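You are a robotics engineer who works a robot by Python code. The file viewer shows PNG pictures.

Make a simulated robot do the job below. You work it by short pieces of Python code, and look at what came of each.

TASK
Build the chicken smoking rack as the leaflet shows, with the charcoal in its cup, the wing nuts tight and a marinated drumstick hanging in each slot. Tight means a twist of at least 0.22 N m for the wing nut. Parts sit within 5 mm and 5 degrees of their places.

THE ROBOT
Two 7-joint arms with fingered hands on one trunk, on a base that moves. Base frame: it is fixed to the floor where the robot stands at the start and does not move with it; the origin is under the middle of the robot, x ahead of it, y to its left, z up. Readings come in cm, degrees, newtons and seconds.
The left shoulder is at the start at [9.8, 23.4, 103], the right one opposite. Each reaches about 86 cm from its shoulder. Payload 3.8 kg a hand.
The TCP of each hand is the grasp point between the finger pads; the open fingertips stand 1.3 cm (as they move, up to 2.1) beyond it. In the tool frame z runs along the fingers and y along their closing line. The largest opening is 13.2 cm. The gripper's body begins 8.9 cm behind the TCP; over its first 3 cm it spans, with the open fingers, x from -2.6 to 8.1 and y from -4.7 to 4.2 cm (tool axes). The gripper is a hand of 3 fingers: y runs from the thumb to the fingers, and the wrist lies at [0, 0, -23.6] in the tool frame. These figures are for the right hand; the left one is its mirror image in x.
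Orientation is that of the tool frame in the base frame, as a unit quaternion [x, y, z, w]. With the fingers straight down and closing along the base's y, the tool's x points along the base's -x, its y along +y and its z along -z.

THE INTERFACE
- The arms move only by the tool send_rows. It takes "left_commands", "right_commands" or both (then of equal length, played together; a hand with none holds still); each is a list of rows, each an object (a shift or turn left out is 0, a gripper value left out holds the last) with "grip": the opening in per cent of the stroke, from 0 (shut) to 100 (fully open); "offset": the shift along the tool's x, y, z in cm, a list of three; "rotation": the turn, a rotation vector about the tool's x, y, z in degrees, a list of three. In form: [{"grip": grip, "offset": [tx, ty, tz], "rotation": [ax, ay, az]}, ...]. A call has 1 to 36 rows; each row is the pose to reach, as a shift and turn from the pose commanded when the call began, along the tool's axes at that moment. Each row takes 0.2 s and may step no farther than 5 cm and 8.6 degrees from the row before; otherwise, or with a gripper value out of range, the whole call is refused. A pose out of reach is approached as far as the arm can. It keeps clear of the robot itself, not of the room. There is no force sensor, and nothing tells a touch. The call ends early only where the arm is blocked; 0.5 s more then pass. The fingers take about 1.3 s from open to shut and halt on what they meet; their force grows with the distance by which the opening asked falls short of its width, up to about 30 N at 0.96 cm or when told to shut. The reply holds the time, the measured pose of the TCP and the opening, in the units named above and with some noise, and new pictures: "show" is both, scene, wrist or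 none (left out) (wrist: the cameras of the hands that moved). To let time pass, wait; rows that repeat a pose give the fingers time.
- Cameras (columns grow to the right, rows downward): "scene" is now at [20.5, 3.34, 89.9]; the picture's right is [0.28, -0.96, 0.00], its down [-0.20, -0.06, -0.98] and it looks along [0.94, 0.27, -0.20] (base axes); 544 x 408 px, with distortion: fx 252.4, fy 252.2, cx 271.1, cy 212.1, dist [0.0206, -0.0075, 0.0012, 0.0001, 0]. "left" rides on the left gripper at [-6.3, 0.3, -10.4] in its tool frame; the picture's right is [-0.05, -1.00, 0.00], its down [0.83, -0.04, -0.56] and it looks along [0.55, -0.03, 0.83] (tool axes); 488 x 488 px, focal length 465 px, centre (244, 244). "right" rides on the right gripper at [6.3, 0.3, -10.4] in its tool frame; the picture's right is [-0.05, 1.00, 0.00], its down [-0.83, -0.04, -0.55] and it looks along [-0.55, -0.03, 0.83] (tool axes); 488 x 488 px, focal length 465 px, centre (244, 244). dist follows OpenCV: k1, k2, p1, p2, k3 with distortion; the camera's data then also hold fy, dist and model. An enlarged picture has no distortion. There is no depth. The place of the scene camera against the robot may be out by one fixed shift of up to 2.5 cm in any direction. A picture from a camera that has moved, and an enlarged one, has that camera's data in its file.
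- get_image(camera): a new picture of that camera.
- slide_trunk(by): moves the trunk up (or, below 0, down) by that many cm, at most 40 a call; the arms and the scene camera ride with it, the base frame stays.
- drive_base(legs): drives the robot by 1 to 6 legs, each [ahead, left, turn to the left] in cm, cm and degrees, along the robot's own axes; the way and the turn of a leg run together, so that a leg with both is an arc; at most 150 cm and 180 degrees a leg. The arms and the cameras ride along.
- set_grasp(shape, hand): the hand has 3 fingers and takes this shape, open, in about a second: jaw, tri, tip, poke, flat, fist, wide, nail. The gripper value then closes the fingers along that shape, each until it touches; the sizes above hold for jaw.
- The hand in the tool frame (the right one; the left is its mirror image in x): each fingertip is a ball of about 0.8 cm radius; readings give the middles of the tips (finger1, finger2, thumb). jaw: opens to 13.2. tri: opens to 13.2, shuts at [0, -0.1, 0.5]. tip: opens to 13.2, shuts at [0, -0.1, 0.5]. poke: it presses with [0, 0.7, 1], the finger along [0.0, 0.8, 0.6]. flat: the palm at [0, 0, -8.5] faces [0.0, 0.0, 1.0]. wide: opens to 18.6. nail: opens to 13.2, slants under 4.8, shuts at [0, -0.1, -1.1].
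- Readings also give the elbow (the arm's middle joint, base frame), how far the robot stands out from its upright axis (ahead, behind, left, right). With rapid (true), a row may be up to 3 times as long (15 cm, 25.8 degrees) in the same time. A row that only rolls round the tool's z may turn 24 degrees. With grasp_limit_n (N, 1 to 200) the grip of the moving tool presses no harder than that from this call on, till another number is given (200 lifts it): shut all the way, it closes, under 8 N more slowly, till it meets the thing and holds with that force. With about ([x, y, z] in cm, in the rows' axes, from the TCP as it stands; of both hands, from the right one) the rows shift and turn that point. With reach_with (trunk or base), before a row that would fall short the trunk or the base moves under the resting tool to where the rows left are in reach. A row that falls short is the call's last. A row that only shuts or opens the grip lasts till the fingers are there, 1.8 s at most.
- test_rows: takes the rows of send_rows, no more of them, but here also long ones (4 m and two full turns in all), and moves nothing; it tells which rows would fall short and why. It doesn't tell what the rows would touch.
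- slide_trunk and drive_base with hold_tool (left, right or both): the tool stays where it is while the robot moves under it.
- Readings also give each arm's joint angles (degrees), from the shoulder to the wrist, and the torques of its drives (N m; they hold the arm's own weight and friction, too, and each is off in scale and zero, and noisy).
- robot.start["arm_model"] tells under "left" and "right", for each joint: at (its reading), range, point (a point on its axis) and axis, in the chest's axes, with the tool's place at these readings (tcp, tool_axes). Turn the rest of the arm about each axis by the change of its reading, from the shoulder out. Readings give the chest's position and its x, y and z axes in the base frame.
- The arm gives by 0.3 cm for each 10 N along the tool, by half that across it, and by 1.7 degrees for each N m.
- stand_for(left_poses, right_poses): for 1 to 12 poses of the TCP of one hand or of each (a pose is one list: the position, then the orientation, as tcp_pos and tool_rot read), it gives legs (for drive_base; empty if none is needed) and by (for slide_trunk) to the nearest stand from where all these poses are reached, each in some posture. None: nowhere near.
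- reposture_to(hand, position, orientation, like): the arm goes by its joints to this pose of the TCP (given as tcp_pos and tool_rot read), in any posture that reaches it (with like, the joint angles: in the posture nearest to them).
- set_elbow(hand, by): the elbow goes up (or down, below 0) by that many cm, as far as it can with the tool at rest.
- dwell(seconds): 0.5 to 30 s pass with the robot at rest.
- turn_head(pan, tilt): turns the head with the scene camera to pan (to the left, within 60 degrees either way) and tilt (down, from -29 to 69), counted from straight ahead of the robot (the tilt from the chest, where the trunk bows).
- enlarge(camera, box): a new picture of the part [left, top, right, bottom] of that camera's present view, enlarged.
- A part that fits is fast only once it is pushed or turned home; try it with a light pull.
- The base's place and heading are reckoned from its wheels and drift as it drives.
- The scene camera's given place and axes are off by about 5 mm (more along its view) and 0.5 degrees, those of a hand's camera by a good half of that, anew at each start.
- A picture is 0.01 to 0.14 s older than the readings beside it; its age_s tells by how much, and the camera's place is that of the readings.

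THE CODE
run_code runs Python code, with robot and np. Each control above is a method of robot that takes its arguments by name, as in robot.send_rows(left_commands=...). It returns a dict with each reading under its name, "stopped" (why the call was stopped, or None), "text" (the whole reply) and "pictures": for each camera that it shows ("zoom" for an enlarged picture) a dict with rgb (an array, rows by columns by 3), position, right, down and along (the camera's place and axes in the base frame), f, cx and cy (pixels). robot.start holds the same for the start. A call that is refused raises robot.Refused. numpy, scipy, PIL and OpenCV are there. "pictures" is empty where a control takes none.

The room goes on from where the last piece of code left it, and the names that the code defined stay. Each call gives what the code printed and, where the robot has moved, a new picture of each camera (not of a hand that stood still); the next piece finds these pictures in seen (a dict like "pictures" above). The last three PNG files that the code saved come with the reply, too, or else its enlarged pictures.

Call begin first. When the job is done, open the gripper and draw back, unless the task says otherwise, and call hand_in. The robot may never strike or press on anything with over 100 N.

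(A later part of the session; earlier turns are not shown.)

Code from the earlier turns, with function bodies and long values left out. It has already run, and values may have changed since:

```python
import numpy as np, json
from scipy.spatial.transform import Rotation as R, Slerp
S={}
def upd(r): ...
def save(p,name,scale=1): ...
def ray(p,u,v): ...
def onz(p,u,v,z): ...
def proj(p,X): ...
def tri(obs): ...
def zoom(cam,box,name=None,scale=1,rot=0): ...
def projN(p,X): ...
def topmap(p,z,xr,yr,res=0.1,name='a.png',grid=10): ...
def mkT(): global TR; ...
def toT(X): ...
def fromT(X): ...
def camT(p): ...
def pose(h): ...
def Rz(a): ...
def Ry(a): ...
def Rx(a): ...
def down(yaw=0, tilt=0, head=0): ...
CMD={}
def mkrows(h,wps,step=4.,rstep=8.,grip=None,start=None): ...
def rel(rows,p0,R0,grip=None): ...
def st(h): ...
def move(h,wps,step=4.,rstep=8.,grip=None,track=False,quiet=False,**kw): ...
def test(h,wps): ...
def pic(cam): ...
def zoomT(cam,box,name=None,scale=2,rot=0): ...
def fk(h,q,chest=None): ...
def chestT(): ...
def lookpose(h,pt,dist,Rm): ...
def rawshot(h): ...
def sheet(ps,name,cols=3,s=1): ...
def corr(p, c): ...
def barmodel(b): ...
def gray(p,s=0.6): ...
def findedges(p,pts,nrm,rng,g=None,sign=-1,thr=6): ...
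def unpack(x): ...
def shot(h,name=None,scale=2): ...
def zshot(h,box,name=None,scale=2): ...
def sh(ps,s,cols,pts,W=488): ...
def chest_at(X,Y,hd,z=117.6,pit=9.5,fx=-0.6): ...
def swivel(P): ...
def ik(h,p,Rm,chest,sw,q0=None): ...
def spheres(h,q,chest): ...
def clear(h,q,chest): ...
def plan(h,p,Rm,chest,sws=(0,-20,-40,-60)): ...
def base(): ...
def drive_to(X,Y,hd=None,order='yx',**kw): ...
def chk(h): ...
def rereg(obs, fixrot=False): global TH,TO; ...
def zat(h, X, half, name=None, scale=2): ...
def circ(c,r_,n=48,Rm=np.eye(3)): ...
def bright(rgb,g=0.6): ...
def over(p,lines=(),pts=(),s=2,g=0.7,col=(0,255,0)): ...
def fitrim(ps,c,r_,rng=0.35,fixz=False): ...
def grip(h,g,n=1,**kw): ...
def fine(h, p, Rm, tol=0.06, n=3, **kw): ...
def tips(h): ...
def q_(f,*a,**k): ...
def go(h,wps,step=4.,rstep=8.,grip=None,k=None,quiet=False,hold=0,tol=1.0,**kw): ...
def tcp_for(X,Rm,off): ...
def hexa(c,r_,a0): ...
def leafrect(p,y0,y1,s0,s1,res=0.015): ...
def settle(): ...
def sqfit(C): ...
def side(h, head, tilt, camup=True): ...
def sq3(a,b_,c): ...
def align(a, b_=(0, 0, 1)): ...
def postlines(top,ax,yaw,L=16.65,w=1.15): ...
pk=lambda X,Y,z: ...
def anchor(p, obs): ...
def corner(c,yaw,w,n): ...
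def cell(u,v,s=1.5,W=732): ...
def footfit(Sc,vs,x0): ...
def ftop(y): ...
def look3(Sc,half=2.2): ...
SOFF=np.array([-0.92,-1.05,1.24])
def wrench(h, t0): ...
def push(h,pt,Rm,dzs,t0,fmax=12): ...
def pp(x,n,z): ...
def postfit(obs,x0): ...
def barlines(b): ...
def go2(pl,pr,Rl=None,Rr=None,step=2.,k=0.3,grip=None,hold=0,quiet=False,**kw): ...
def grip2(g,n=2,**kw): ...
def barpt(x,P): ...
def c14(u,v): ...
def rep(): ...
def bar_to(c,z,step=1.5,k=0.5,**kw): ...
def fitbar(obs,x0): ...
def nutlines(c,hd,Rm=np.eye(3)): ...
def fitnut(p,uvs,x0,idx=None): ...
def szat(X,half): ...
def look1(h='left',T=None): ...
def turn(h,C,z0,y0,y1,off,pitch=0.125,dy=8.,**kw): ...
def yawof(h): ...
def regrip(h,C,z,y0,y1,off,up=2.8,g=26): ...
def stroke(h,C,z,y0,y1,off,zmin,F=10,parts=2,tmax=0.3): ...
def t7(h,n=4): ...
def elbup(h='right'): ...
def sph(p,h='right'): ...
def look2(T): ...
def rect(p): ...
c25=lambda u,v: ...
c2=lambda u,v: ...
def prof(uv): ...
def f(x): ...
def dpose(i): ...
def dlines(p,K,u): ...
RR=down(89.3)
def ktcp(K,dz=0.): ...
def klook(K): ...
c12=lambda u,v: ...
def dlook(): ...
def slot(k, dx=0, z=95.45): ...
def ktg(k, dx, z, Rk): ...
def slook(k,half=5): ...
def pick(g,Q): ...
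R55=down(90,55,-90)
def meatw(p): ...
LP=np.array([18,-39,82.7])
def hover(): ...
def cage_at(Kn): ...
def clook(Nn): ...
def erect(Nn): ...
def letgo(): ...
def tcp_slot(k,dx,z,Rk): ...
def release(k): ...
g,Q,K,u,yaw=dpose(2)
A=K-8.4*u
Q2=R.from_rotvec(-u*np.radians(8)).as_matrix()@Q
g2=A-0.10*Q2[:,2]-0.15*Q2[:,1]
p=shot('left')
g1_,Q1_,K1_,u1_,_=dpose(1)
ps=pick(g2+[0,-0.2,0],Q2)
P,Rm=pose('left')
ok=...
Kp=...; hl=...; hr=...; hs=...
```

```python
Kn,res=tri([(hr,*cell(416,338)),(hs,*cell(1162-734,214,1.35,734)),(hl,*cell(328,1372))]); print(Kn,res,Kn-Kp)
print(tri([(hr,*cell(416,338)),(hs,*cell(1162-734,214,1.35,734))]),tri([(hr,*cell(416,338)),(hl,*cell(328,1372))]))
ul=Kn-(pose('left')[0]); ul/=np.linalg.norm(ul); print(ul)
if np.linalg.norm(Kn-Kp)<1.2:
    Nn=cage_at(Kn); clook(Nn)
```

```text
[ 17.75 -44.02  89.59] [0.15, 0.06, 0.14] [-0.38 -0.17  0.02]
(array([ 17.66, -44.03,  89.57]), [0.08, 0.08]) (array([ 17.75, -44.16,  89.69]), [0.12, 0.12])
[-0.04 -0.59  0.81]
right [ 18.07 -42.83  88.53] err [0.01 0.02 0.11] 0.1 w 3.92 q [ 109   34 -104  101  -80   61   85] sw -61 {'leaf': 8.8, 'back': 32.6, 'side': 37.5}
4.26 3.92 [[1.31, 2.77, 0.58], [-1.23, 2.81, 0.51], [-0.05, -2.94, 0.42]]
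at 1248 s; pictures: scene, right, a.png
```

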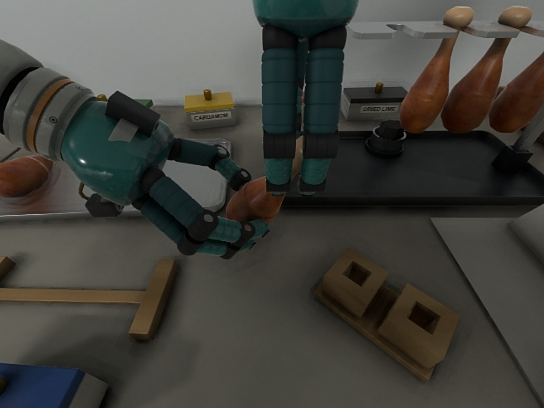

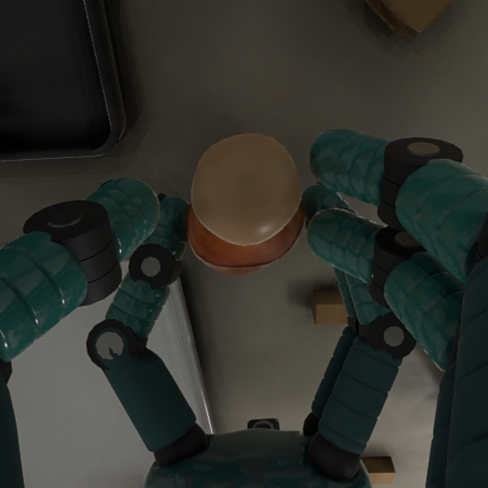

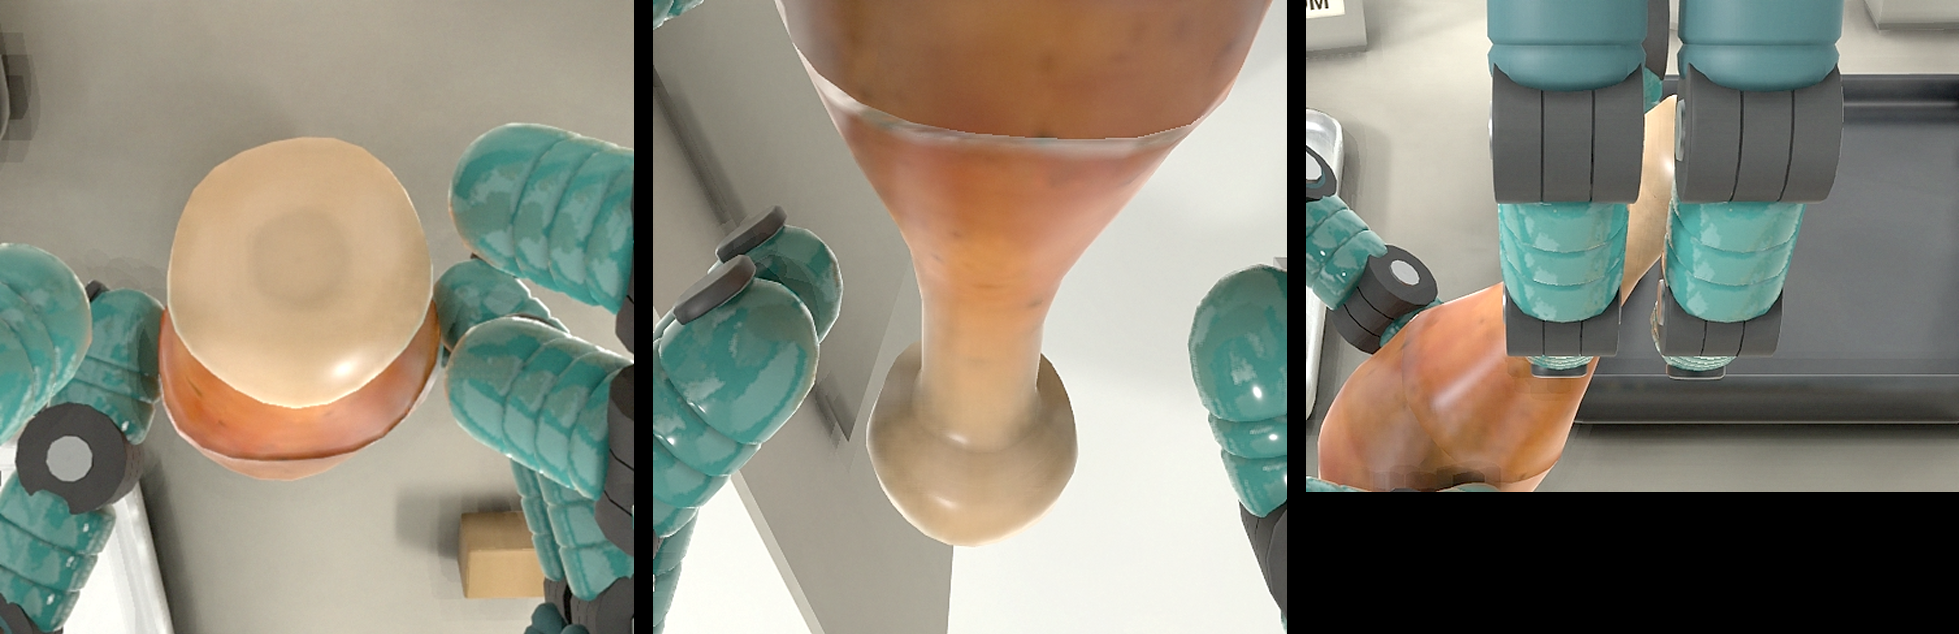

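```python
c0,Q0=CMD['right']; go('right',[(c0+[-0.06,0,-0.05],Q0)],step=0.3,k=0)
grip('right',16,2,grasp_limit_n=5); print(S['left_grip_width'],S['right_grip_width'])
grip('right',5,4,grasp_limit_n=5); clook(Nn)
```

```text
right [ 18.06 -42.83  88.54] err [0.05 0.01 0.12] 0.1 w 3.92 q [ 109   34 -104  101  -80   61   85] sw -61 {'leaf': 8.8, 'back': 32.6, 'side': 37.5}
4.26 1.98
4.25 0.85 [[1.24, 1.24, 0.51], [-1.22, 1.22, 0.51], [-0.03, -1.19, 0.31]]
at 1251 s; pictures: scene, right, a.png
```

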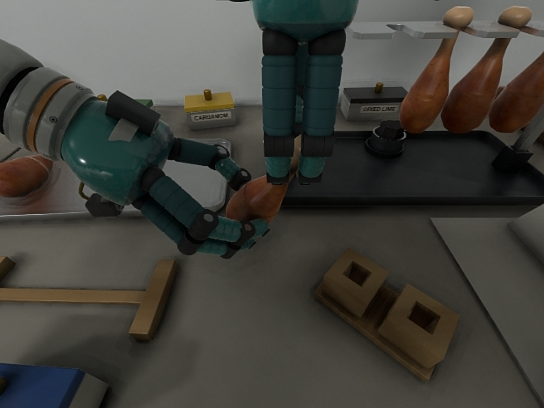

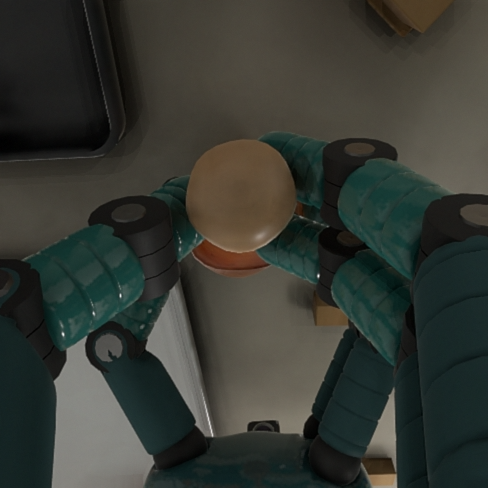

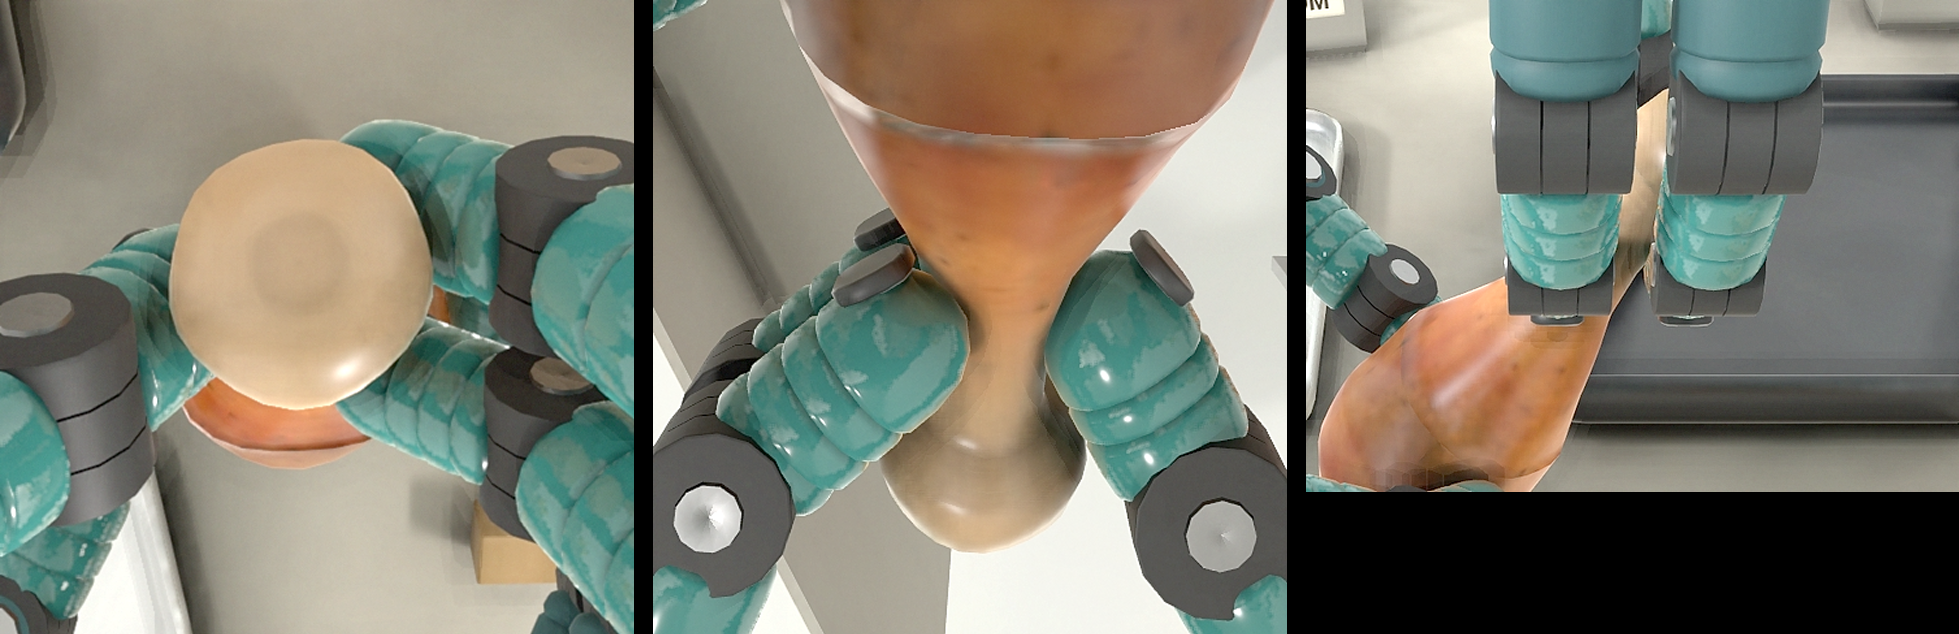

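```python
N2=erect(Nn); upd(robot.turn_head(pan=0,tilt=30)); clook(N2)
```

```text
0 True 4.23 0.83 [[1.24, 1.24, 0.51], [-1.22, 1.22, 0.51], [-0.03, -1.19, 0.31]]
11 True 4.23 0.81 [[1.18, 1.12, 0.52], [-1.22, 1.22, 0.51], [-0.03, -1.19, 0.31]]
22 True 4.19 0.74 [[1.18, 1.12, 0.52], [-1.25, 1.08, 0.49], [-0.03, -1.19, 0.31]]
33 True 4.01 0.71 [[1.19, 1.23, 0.47], [-1.21, 1.0, 0.47], [-0.03, -1.19, 0.31]]
4.01 0.76 [[1.18, 1.09, 0.51], [-1.21, 1.0, 0.47], [0.01, -1.08, 0.4]]
at 1256 s; pictures: scene, right, left, a.png
```

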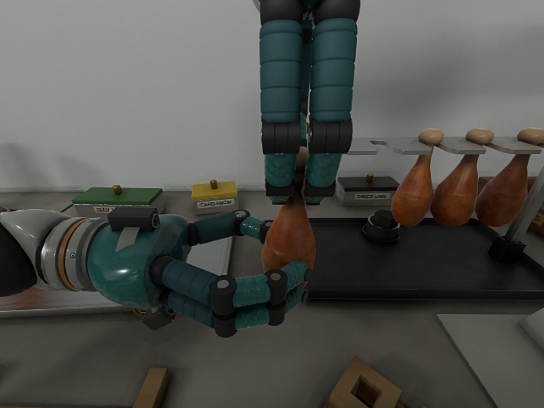

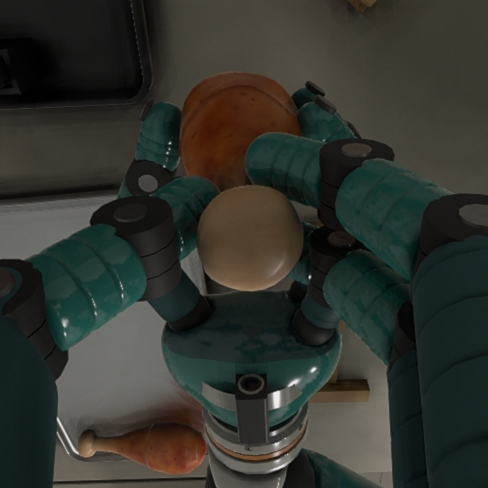

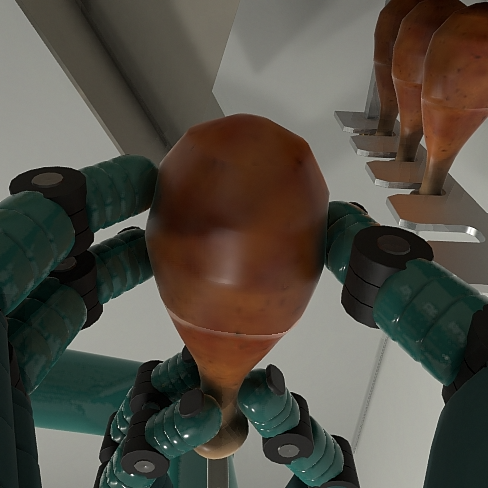

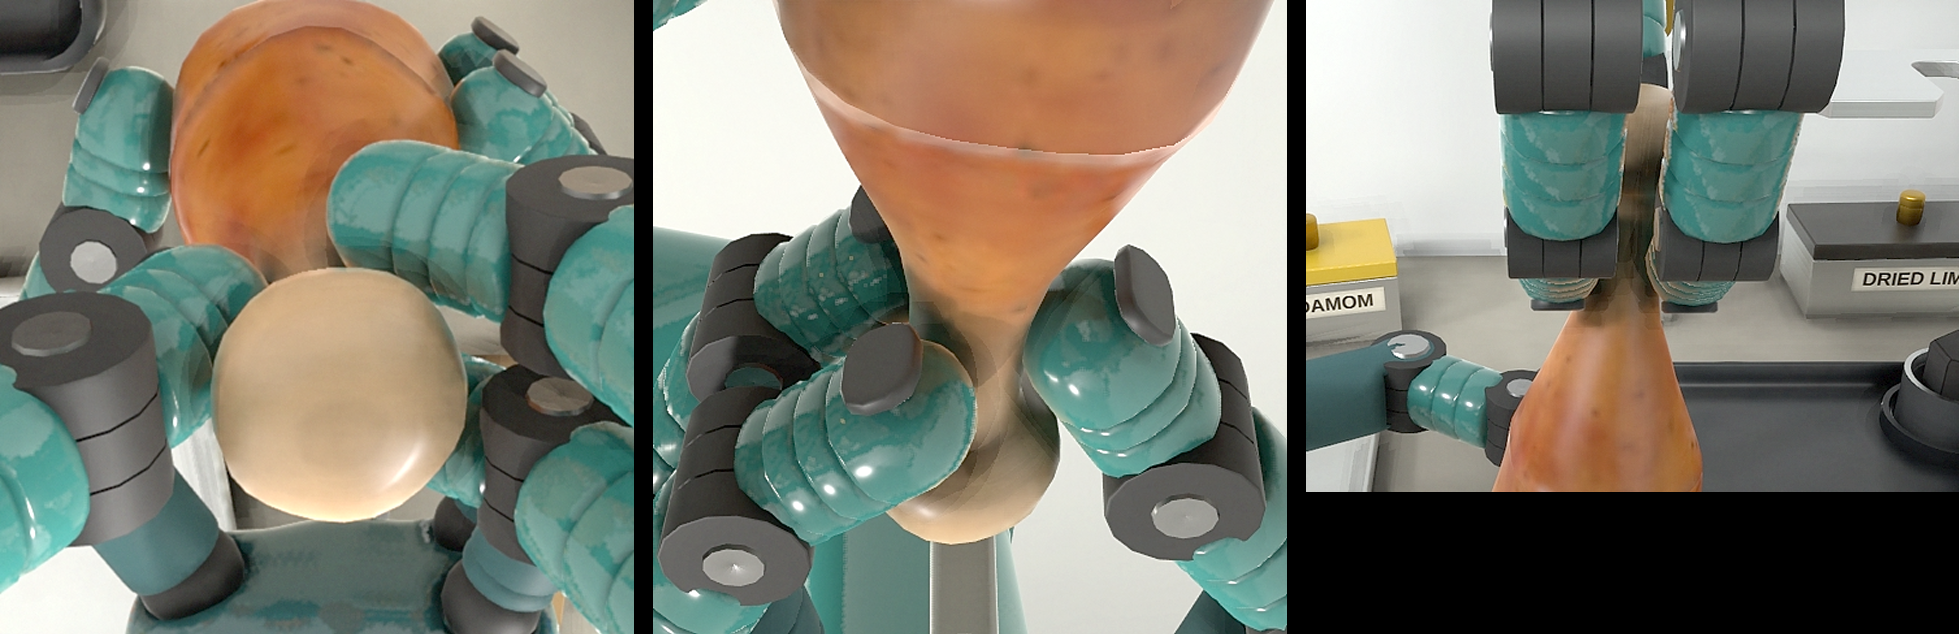

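```python
letgo(); hr,hl,hs=dlook(); print(pose('right')[0])
P,Rm=pose('right'); z1=zat('right',P+[0,0,-3],4); z2=szat(P+[0,0,-5],7)
sheet([over(z1,s=1.6),over(z2,s=1.9)],'b.png',2)
```

```text
3.99 0.72 [[1.17, 1.18, 0.52], [-1.21, 1.0, 0.47], [-0.03, -1.24, 0.26]]
0.77 [[1.32, 1.05, 0.42], [-1.21, 1.0, 0.47], [0.0, -0.98, 0.39]]
left [ 16.97 -36.02  93.96] err [-0.03 -0.02 -0.04] 0.1 w 6.52 q [ 26  46 -31 100 -41  54   0] sw 118 {'leaf': 28.2, 'back': 33.7, 'side': 79.4}
[ 18.03 -42.82  96.98]
at 1262 s; pictures: scene, right, left, a.png
```

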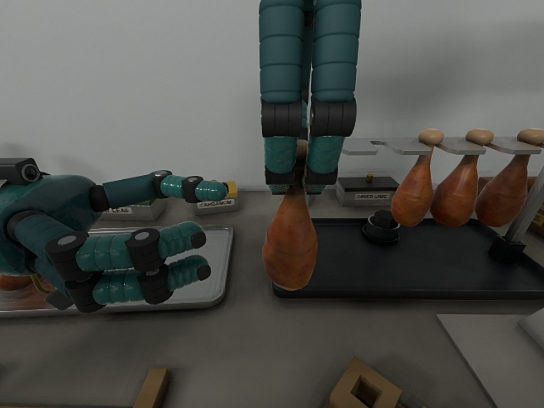

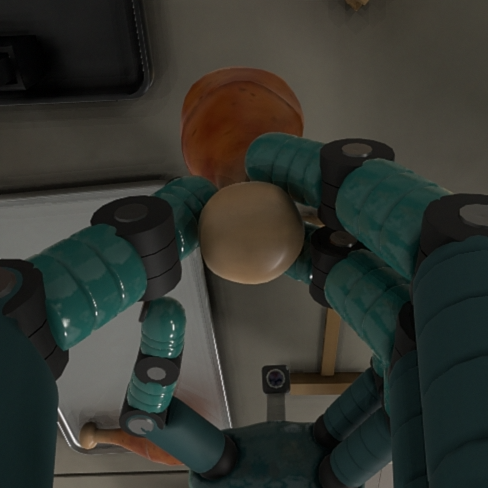

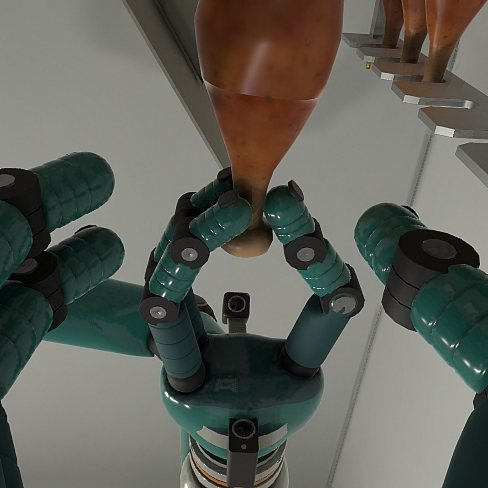

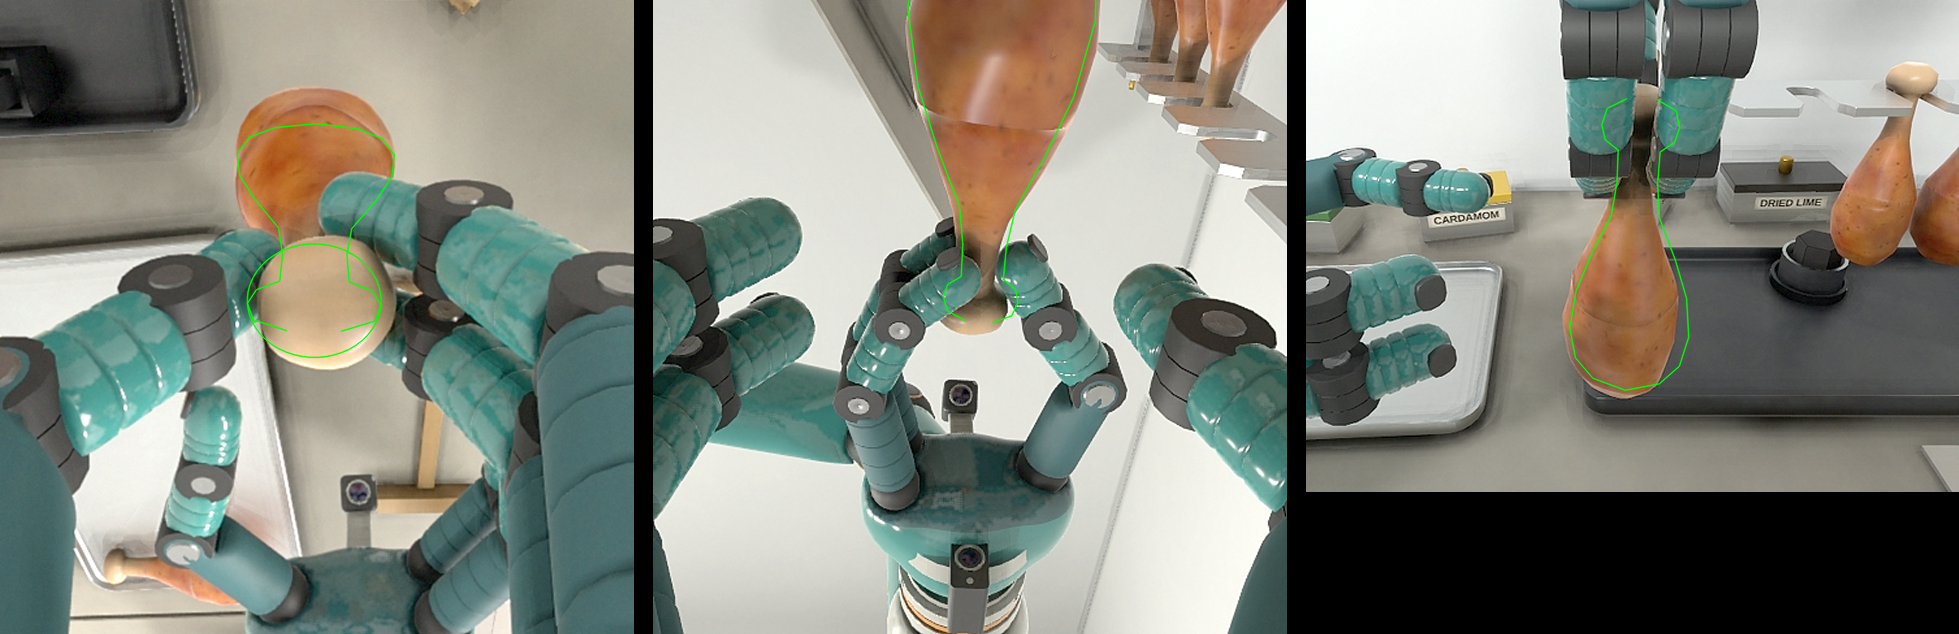

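```python
go('right',[([19,-45,98],RR)],step=1.5,quiet=True)
ims=[]
for yw in (89.3,65,42):
    Rk=down(yw); go('right',[([19,-45,98],Rk)],rstep=5,hold=2)
    P,Rm=pose('right'); z2=szat(P+[0,0,-5],6); 
    rgb=z2['rgb'].astype(int); m=(rgb[...,0]>rgb[...,2]*1.7)&(rgb[...,0]>rgb[...,1]*1.3)&(rgb[...,0]>30)
    H,W=m.shape; w=m[:,W//2-90:W//2+90].sum(1); d=(P+[0,0,-7.5]+SOFF-z2['position'])@z2['along']
    print(yw,'max width cm',round(np.sort(w)[-10:].mean()*d/z2['f'],2), np.degrees(np.arctan2(*(P+SOFF-z2['position'])[[1,0]])).round(0))
    ims.append(over(z2,s=1.2))
sheet(ims,'a.png',3)
```

```text
right [ 18.98 -44.91  97.95] err [-0.02  0.09 -0.05] 0.4 w 0.56 q [116  42 -98 104 -72  70  79] sw -63 {'leaf': 7.5, 'back': 31.7, 'side': 34.1}
89.3 max width cm 4.78 -13.0
right [ 19.01 -44.93  97.94] err [ 0.01  0.07 -0.06] 0.4 w 0.65 q [ 118   42 -101  103  -69   67  102] sw -60 {'leaf': 7.8, 'back': 32.0, 'side': 34.7}
65 max width cm 4.61 -13.0
right [ 19.   -44.93  98.  ] err [-0.    0.07  0.  ] 0.5 w 0.6 q [ 119   41 -103  103  -68   66  124] sw -58 {'leaf': 9.5, 'back': 31.8, 'side': 35.1}
42 max width cm 4.56 -13.0
at 1268 s; pictures: scene, right, left, a.png
```

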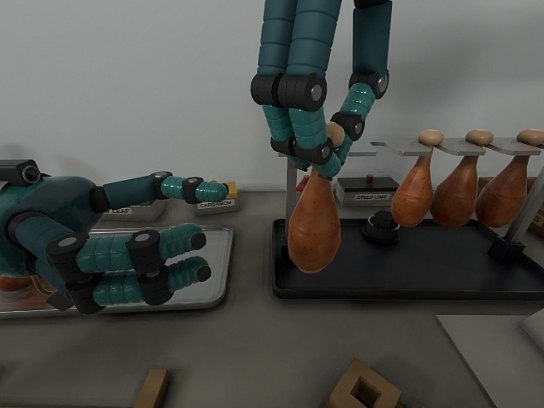

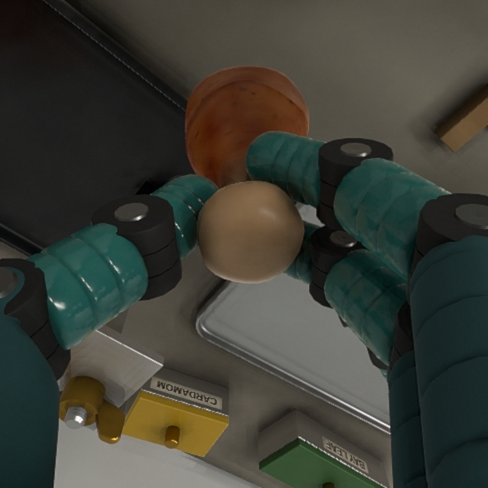

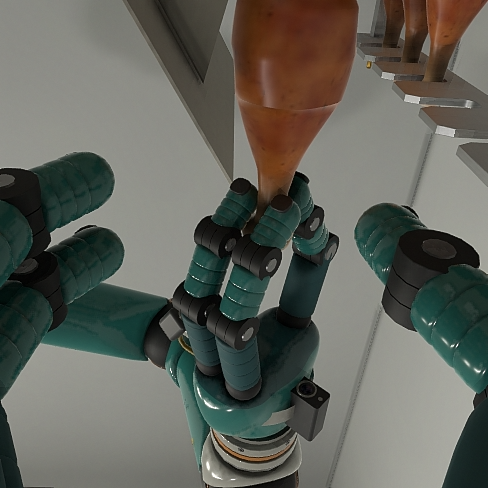

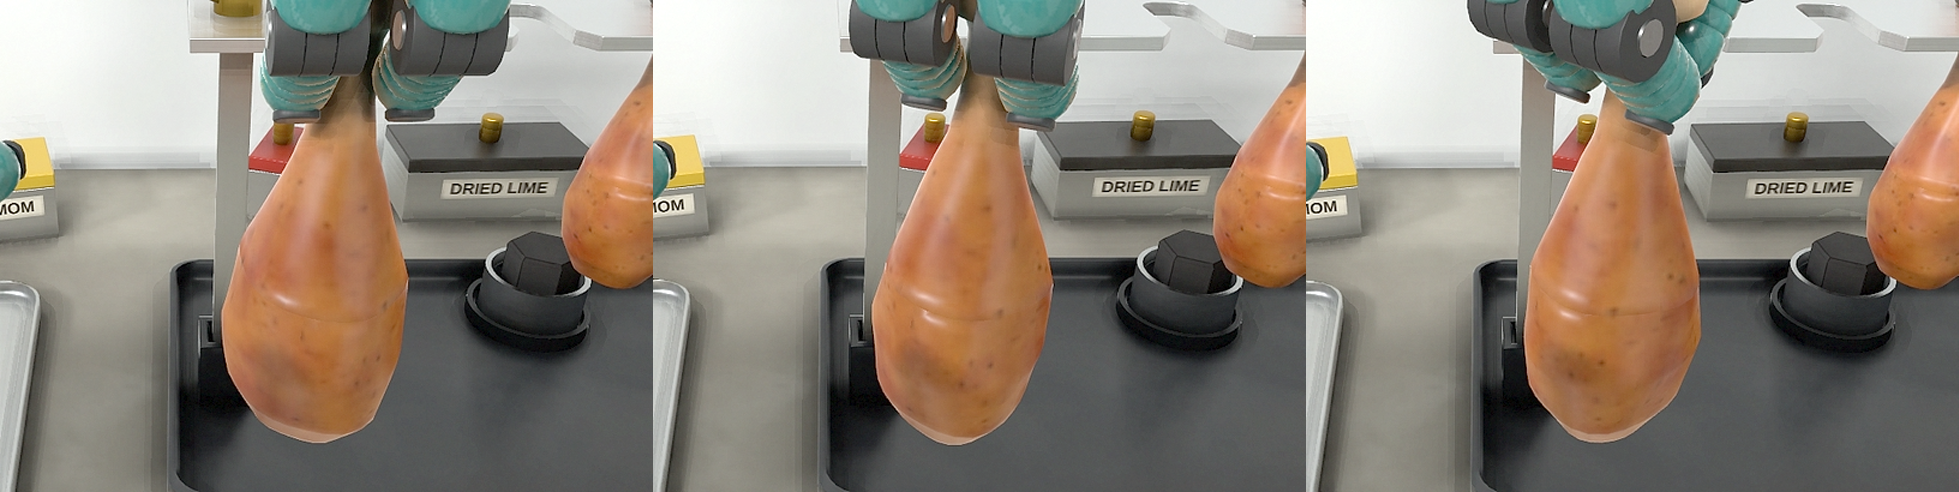

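```python
k=2; Rk=down(62); KOFF=np.array([0,0.3,-1.1])
go('right',[([22,-49,99.5],Rk),(tcp_slot(k,-6.5,99,Rk),Rk)],step=1.5,rstep=5)
go('right',[(tcp_slot(k,-4.8,97.3,Rk),Rk)],step=0.8,k=0.4)
upd(robot.turn_head(pan=-15,tilt=25))
hr,hs,hl=slook(k); print(S['right_grip_width'],S['right_fingertips'])
```

```text
right [ 24.8  -53.78  98.98] err [ 0.22 -0.1  -0.02] 0.4 w 0.66 q [ 114   52 -101   98  -70   71   90] sw -63 {'leaf': 5.0, 'back': 26.5, 'side': 28.6}
right [ 26.22 -53.69  97.21] err [-0.07  0.   -0.09] 0.4 w 0.66 q [ 113   50 -103   94  -70   69   87] sw -61 {'leaf': 5.2, 'back': 24.9, 'side': 29.5}
0.66 [[1.2, 1.2, 0.57], [-1.12, 1.08, 0.52], [0.02, -1.2, 0.4]]
at 1273 s; pictures: scene, right, a.png
```

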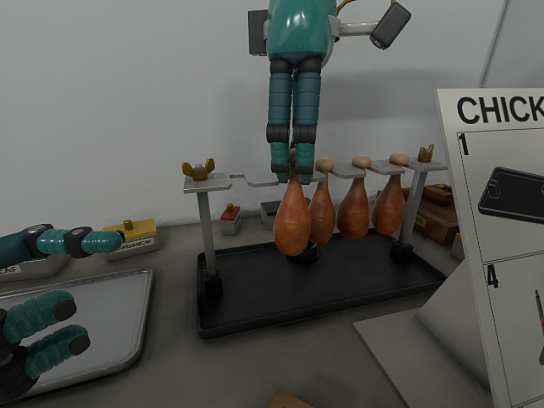

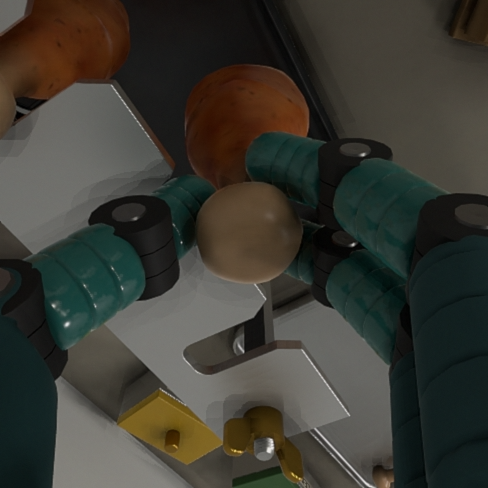

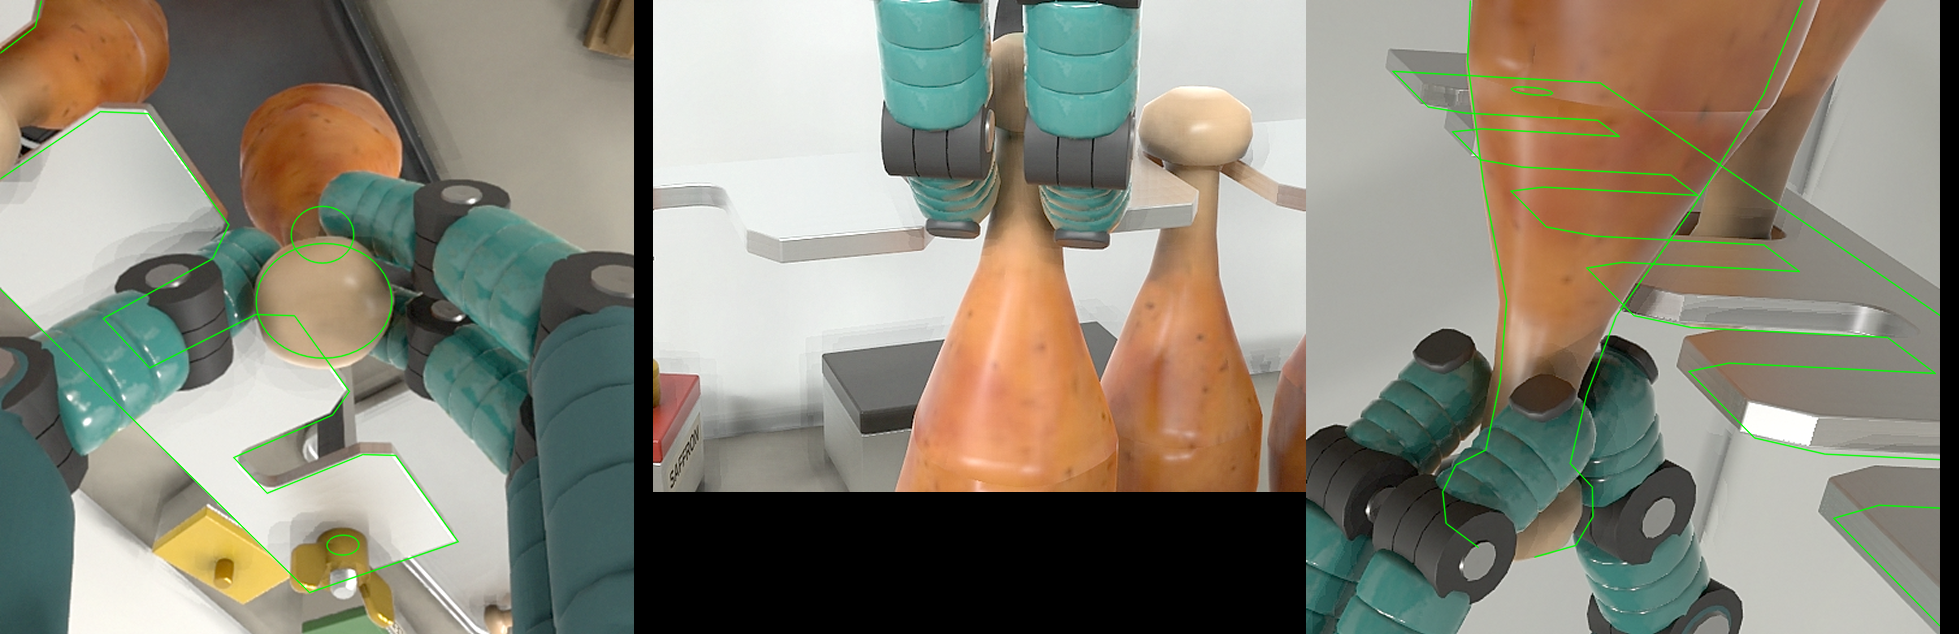

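```python
t0=np.array(S['right_joint torques'])
go('right',[(tcp_slot(k,-4.3,97.15,Rk),Rk),(tcp_slot(k,-2.0,97.15,Rk),Rk)],step=0.3,k=0.3); print(wrench('right',t0).round(1))
hr,hs,hl=slook(k); print(S['right_grip_width'],S['right_fingertips'])
```

```text
right [ 29.05 -53.73  97.1 ] err [-0.03 -0.01 -0.05] 0.2 w 0.66 q [ 111   47 -102   86  -68   71   83] sw -62 {'leaf': 7.7, 'back': 22.1, 'side': 31.0}
[-0.6 -0.1 -0.1]
0.66 [[1.2, 1.2, 0.57], [-1.12, 1.08, 0.52], [0.02, -1.2, 0.4]]
at 1275 s; pictures: scene, right, a.png
```

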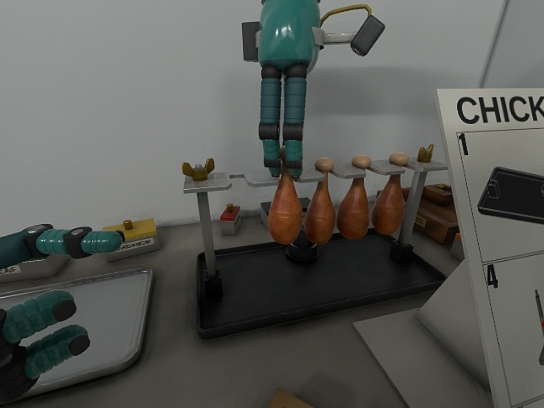

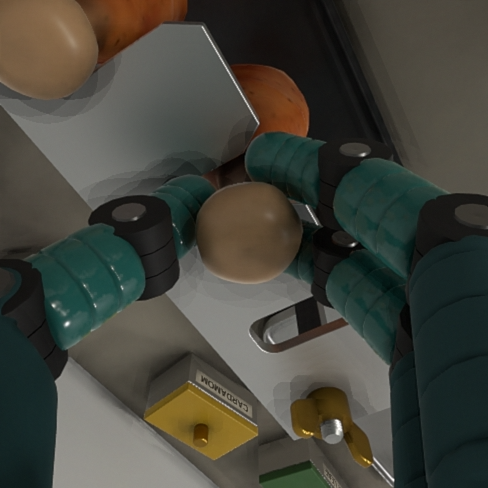

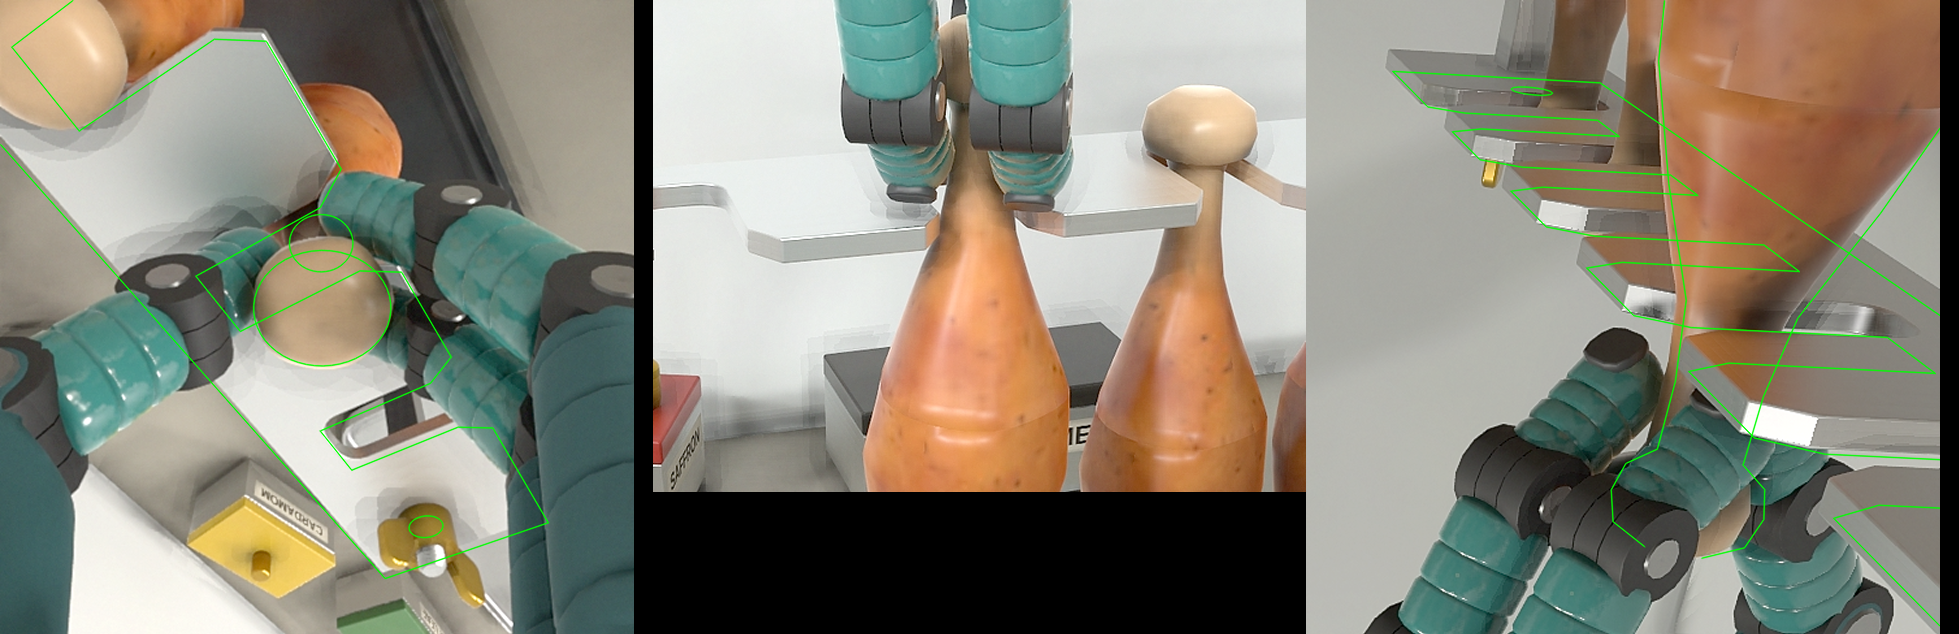

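```python
for dx in (-1.0,0.0):
    go('right',[(tcp_slot(k,dx,97.13,Rk),Rk)],step=0.25,k=0.3); w=wrench('right',t0); print(w.round(1))
    if np.linalg.norm(w[:2])>3.5: break
hr,hs,hl=slook(k); print(S['right_grip_width'],S['right_fingertips'])
```

```text
right [ 30.23 -53.63  97.11] err [ 0.14  0.1  -0.02] 0.2 w 0.66 q [ 111   46 -102   83  -68   72   81] sw -62 {'leaf': 8.7, 'back': 21.0, 'side': 31.5}
[ 0.7  0.4 -1.7]
right [ 31.2  -53.7   97.14] err [0.11 0.04 0.01] 0.2 w 0.66 q [ 110   45 -102   80  -68   73   79] sw -62 {'leaf': 9.7, 'back': 20.0, 'side': 32.0}
[-0.3  0.1 -1.6]
0.66 [[1.2, 1.2, 0.57], [-1.12, 1.08, 0.52], [0.02, -1.2, 0.4]]
at 1277 s; pictures: scene, right, a.png
```

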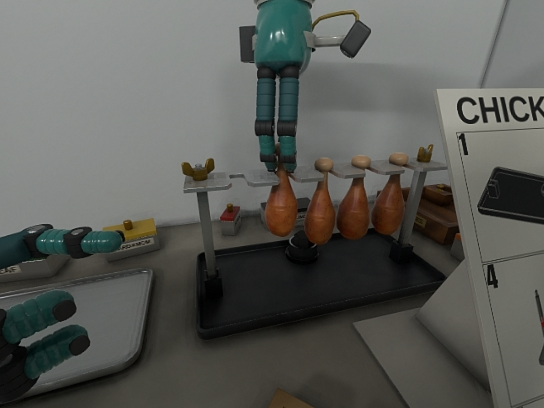

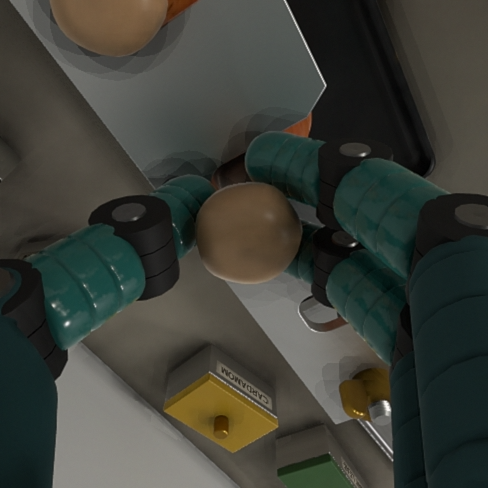

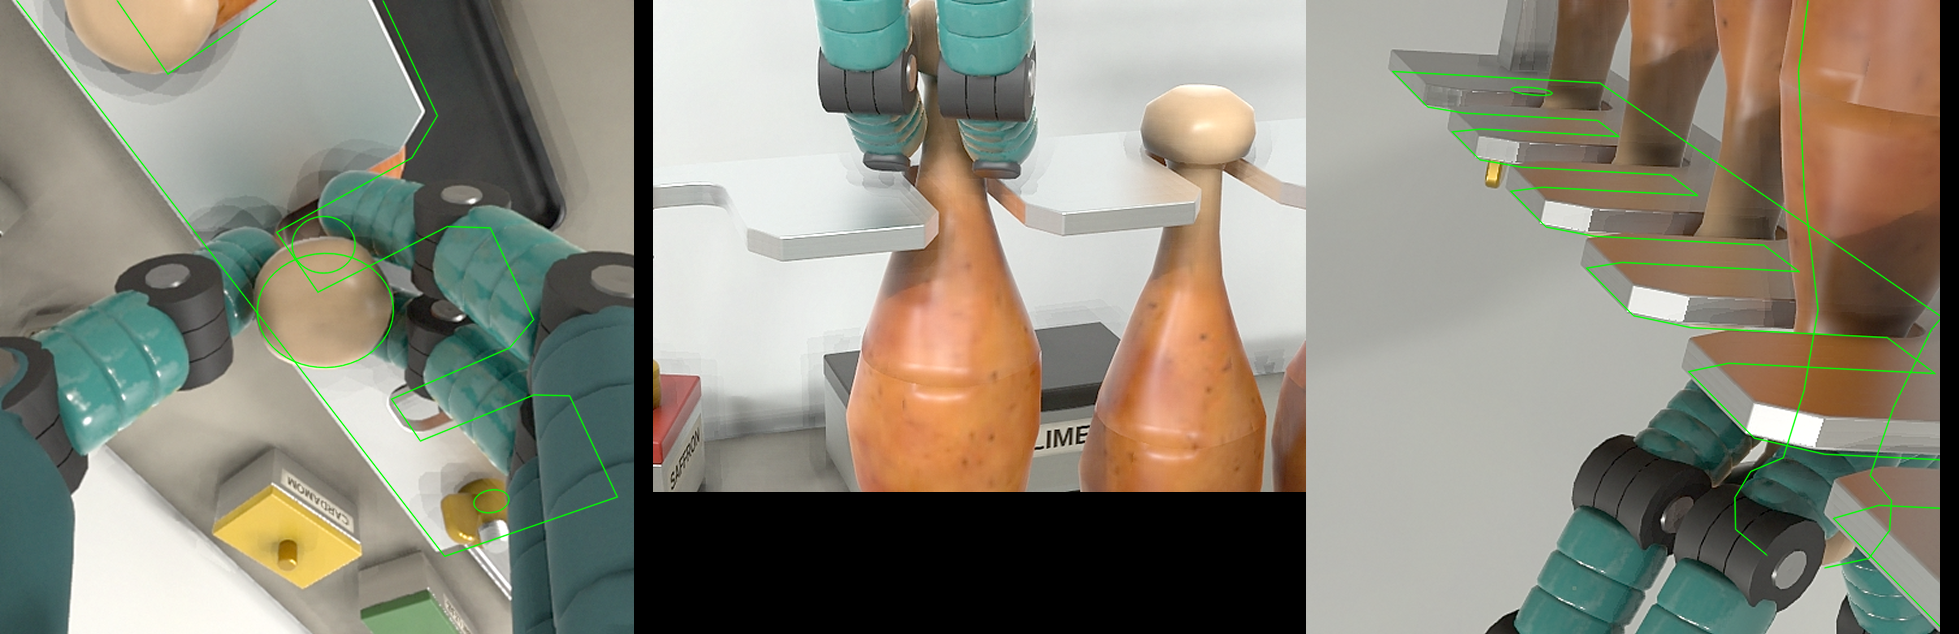

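```python
release(k); go('right',[(slot(k,-1,104),RR)],rstep=6,quiet=True); upd(robot.dwell(seconds=1)); hr,hs,hl=slook(k,7)
```

```text
0.12 [ 30.96 -53.74  96.96] [-0.16 -0.02 -0.05] [ 0.  1. -0.] 0.66
9 1.21; 12 1.75; 15 1.97; 18 2.25; 24 2.95;
at 1287 s; pictures: scene, right, a.png
```

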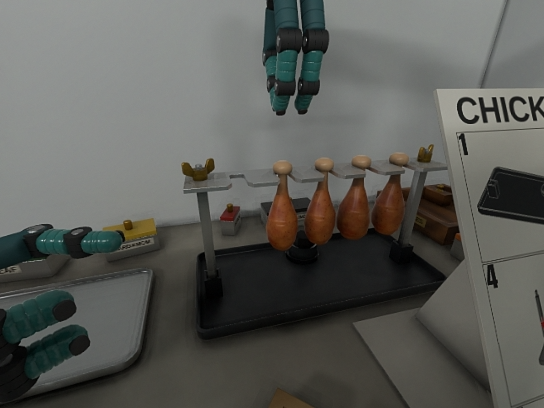

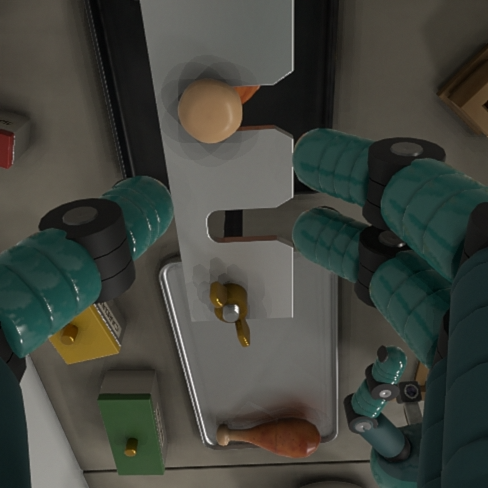

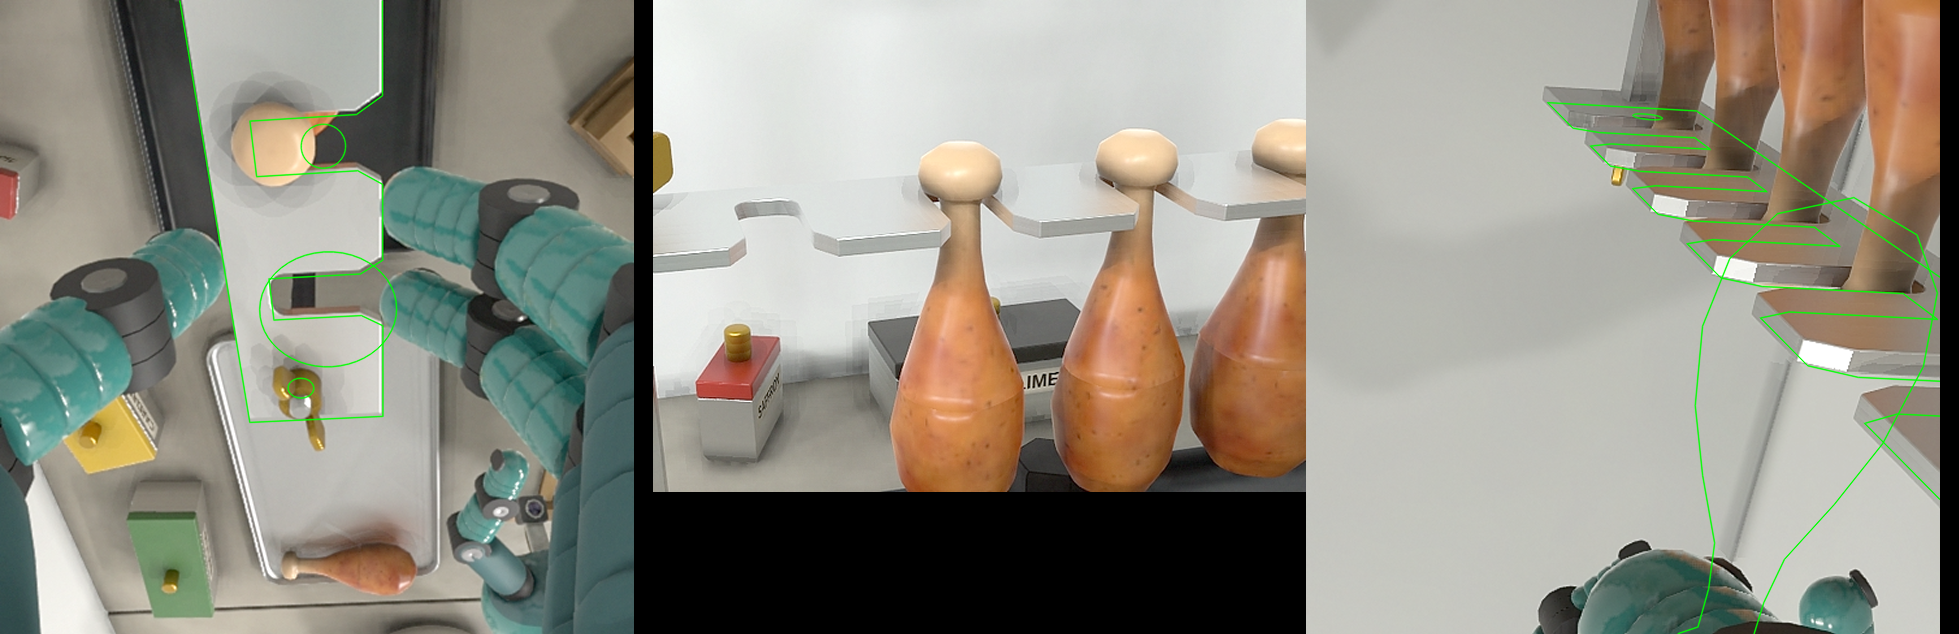

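```python
upd(robot.turn_head(pan=10,tilt=45))
g,Q,K,u,yaw=dpose(1); A=K-8.45*u
Q2=R.from_rotvec(u*np.radians(4)).as_matrix()@Q; g2=A-0.12*Q2[:,2]-0.15*Q2[:,1]; print(g,g2,yaw,Q2.round(2))
go('left',[([18,-30,95],down(90,45,-90)),([21,-20,94],down(110)),(g2+[0,0,10],Q2)],step=3,grip=42)
go('left',[(g2+[0,0,4.4],Q2)],step=1.5)
p=shot('left'); hs=szat(g,8)
sheet([over(p,dlines(p,K,u)+[np.array([[22,-5.5,79.3],[37,-5.5,79.3]])],pts=[g],s=2),over(hs,s=1.5)],'a.png',2); print(tips('left'))
```

```text
[27.   -9.05 81.01] [26.92 -8.92 80.79] 183.0025003932436 [[ 0.99  0.04 -0.14]
 [ 0.05 -1.    0.06]
 [-0.13 -0.07 -0.99]]
left [26.94 -8.91 90.66] err [ 0.02  0.   -0.13] 0.2 w 5.52 q [ 76  65 -68  85 -90  92 128] sw 86 {'leaf': 46.6, 'back': 21.6, 'side': 88.2}
left [26.92 -8.98 85.11] err [ 0.01 -0.07 -0.08] 0.3 w 5.52 q [ 72  62 -70  82 -93  87 127] sw 85 {'leaf': 47.3, 'back': 21.6, 'side': 88.3}
[[ 25.82 -12.57  84.54]
 [ 28.11 -12.52  84.14]
 [ 26.72  -5.26  85.02]]
at 1295 s; pictures: scene, left, a.png
```

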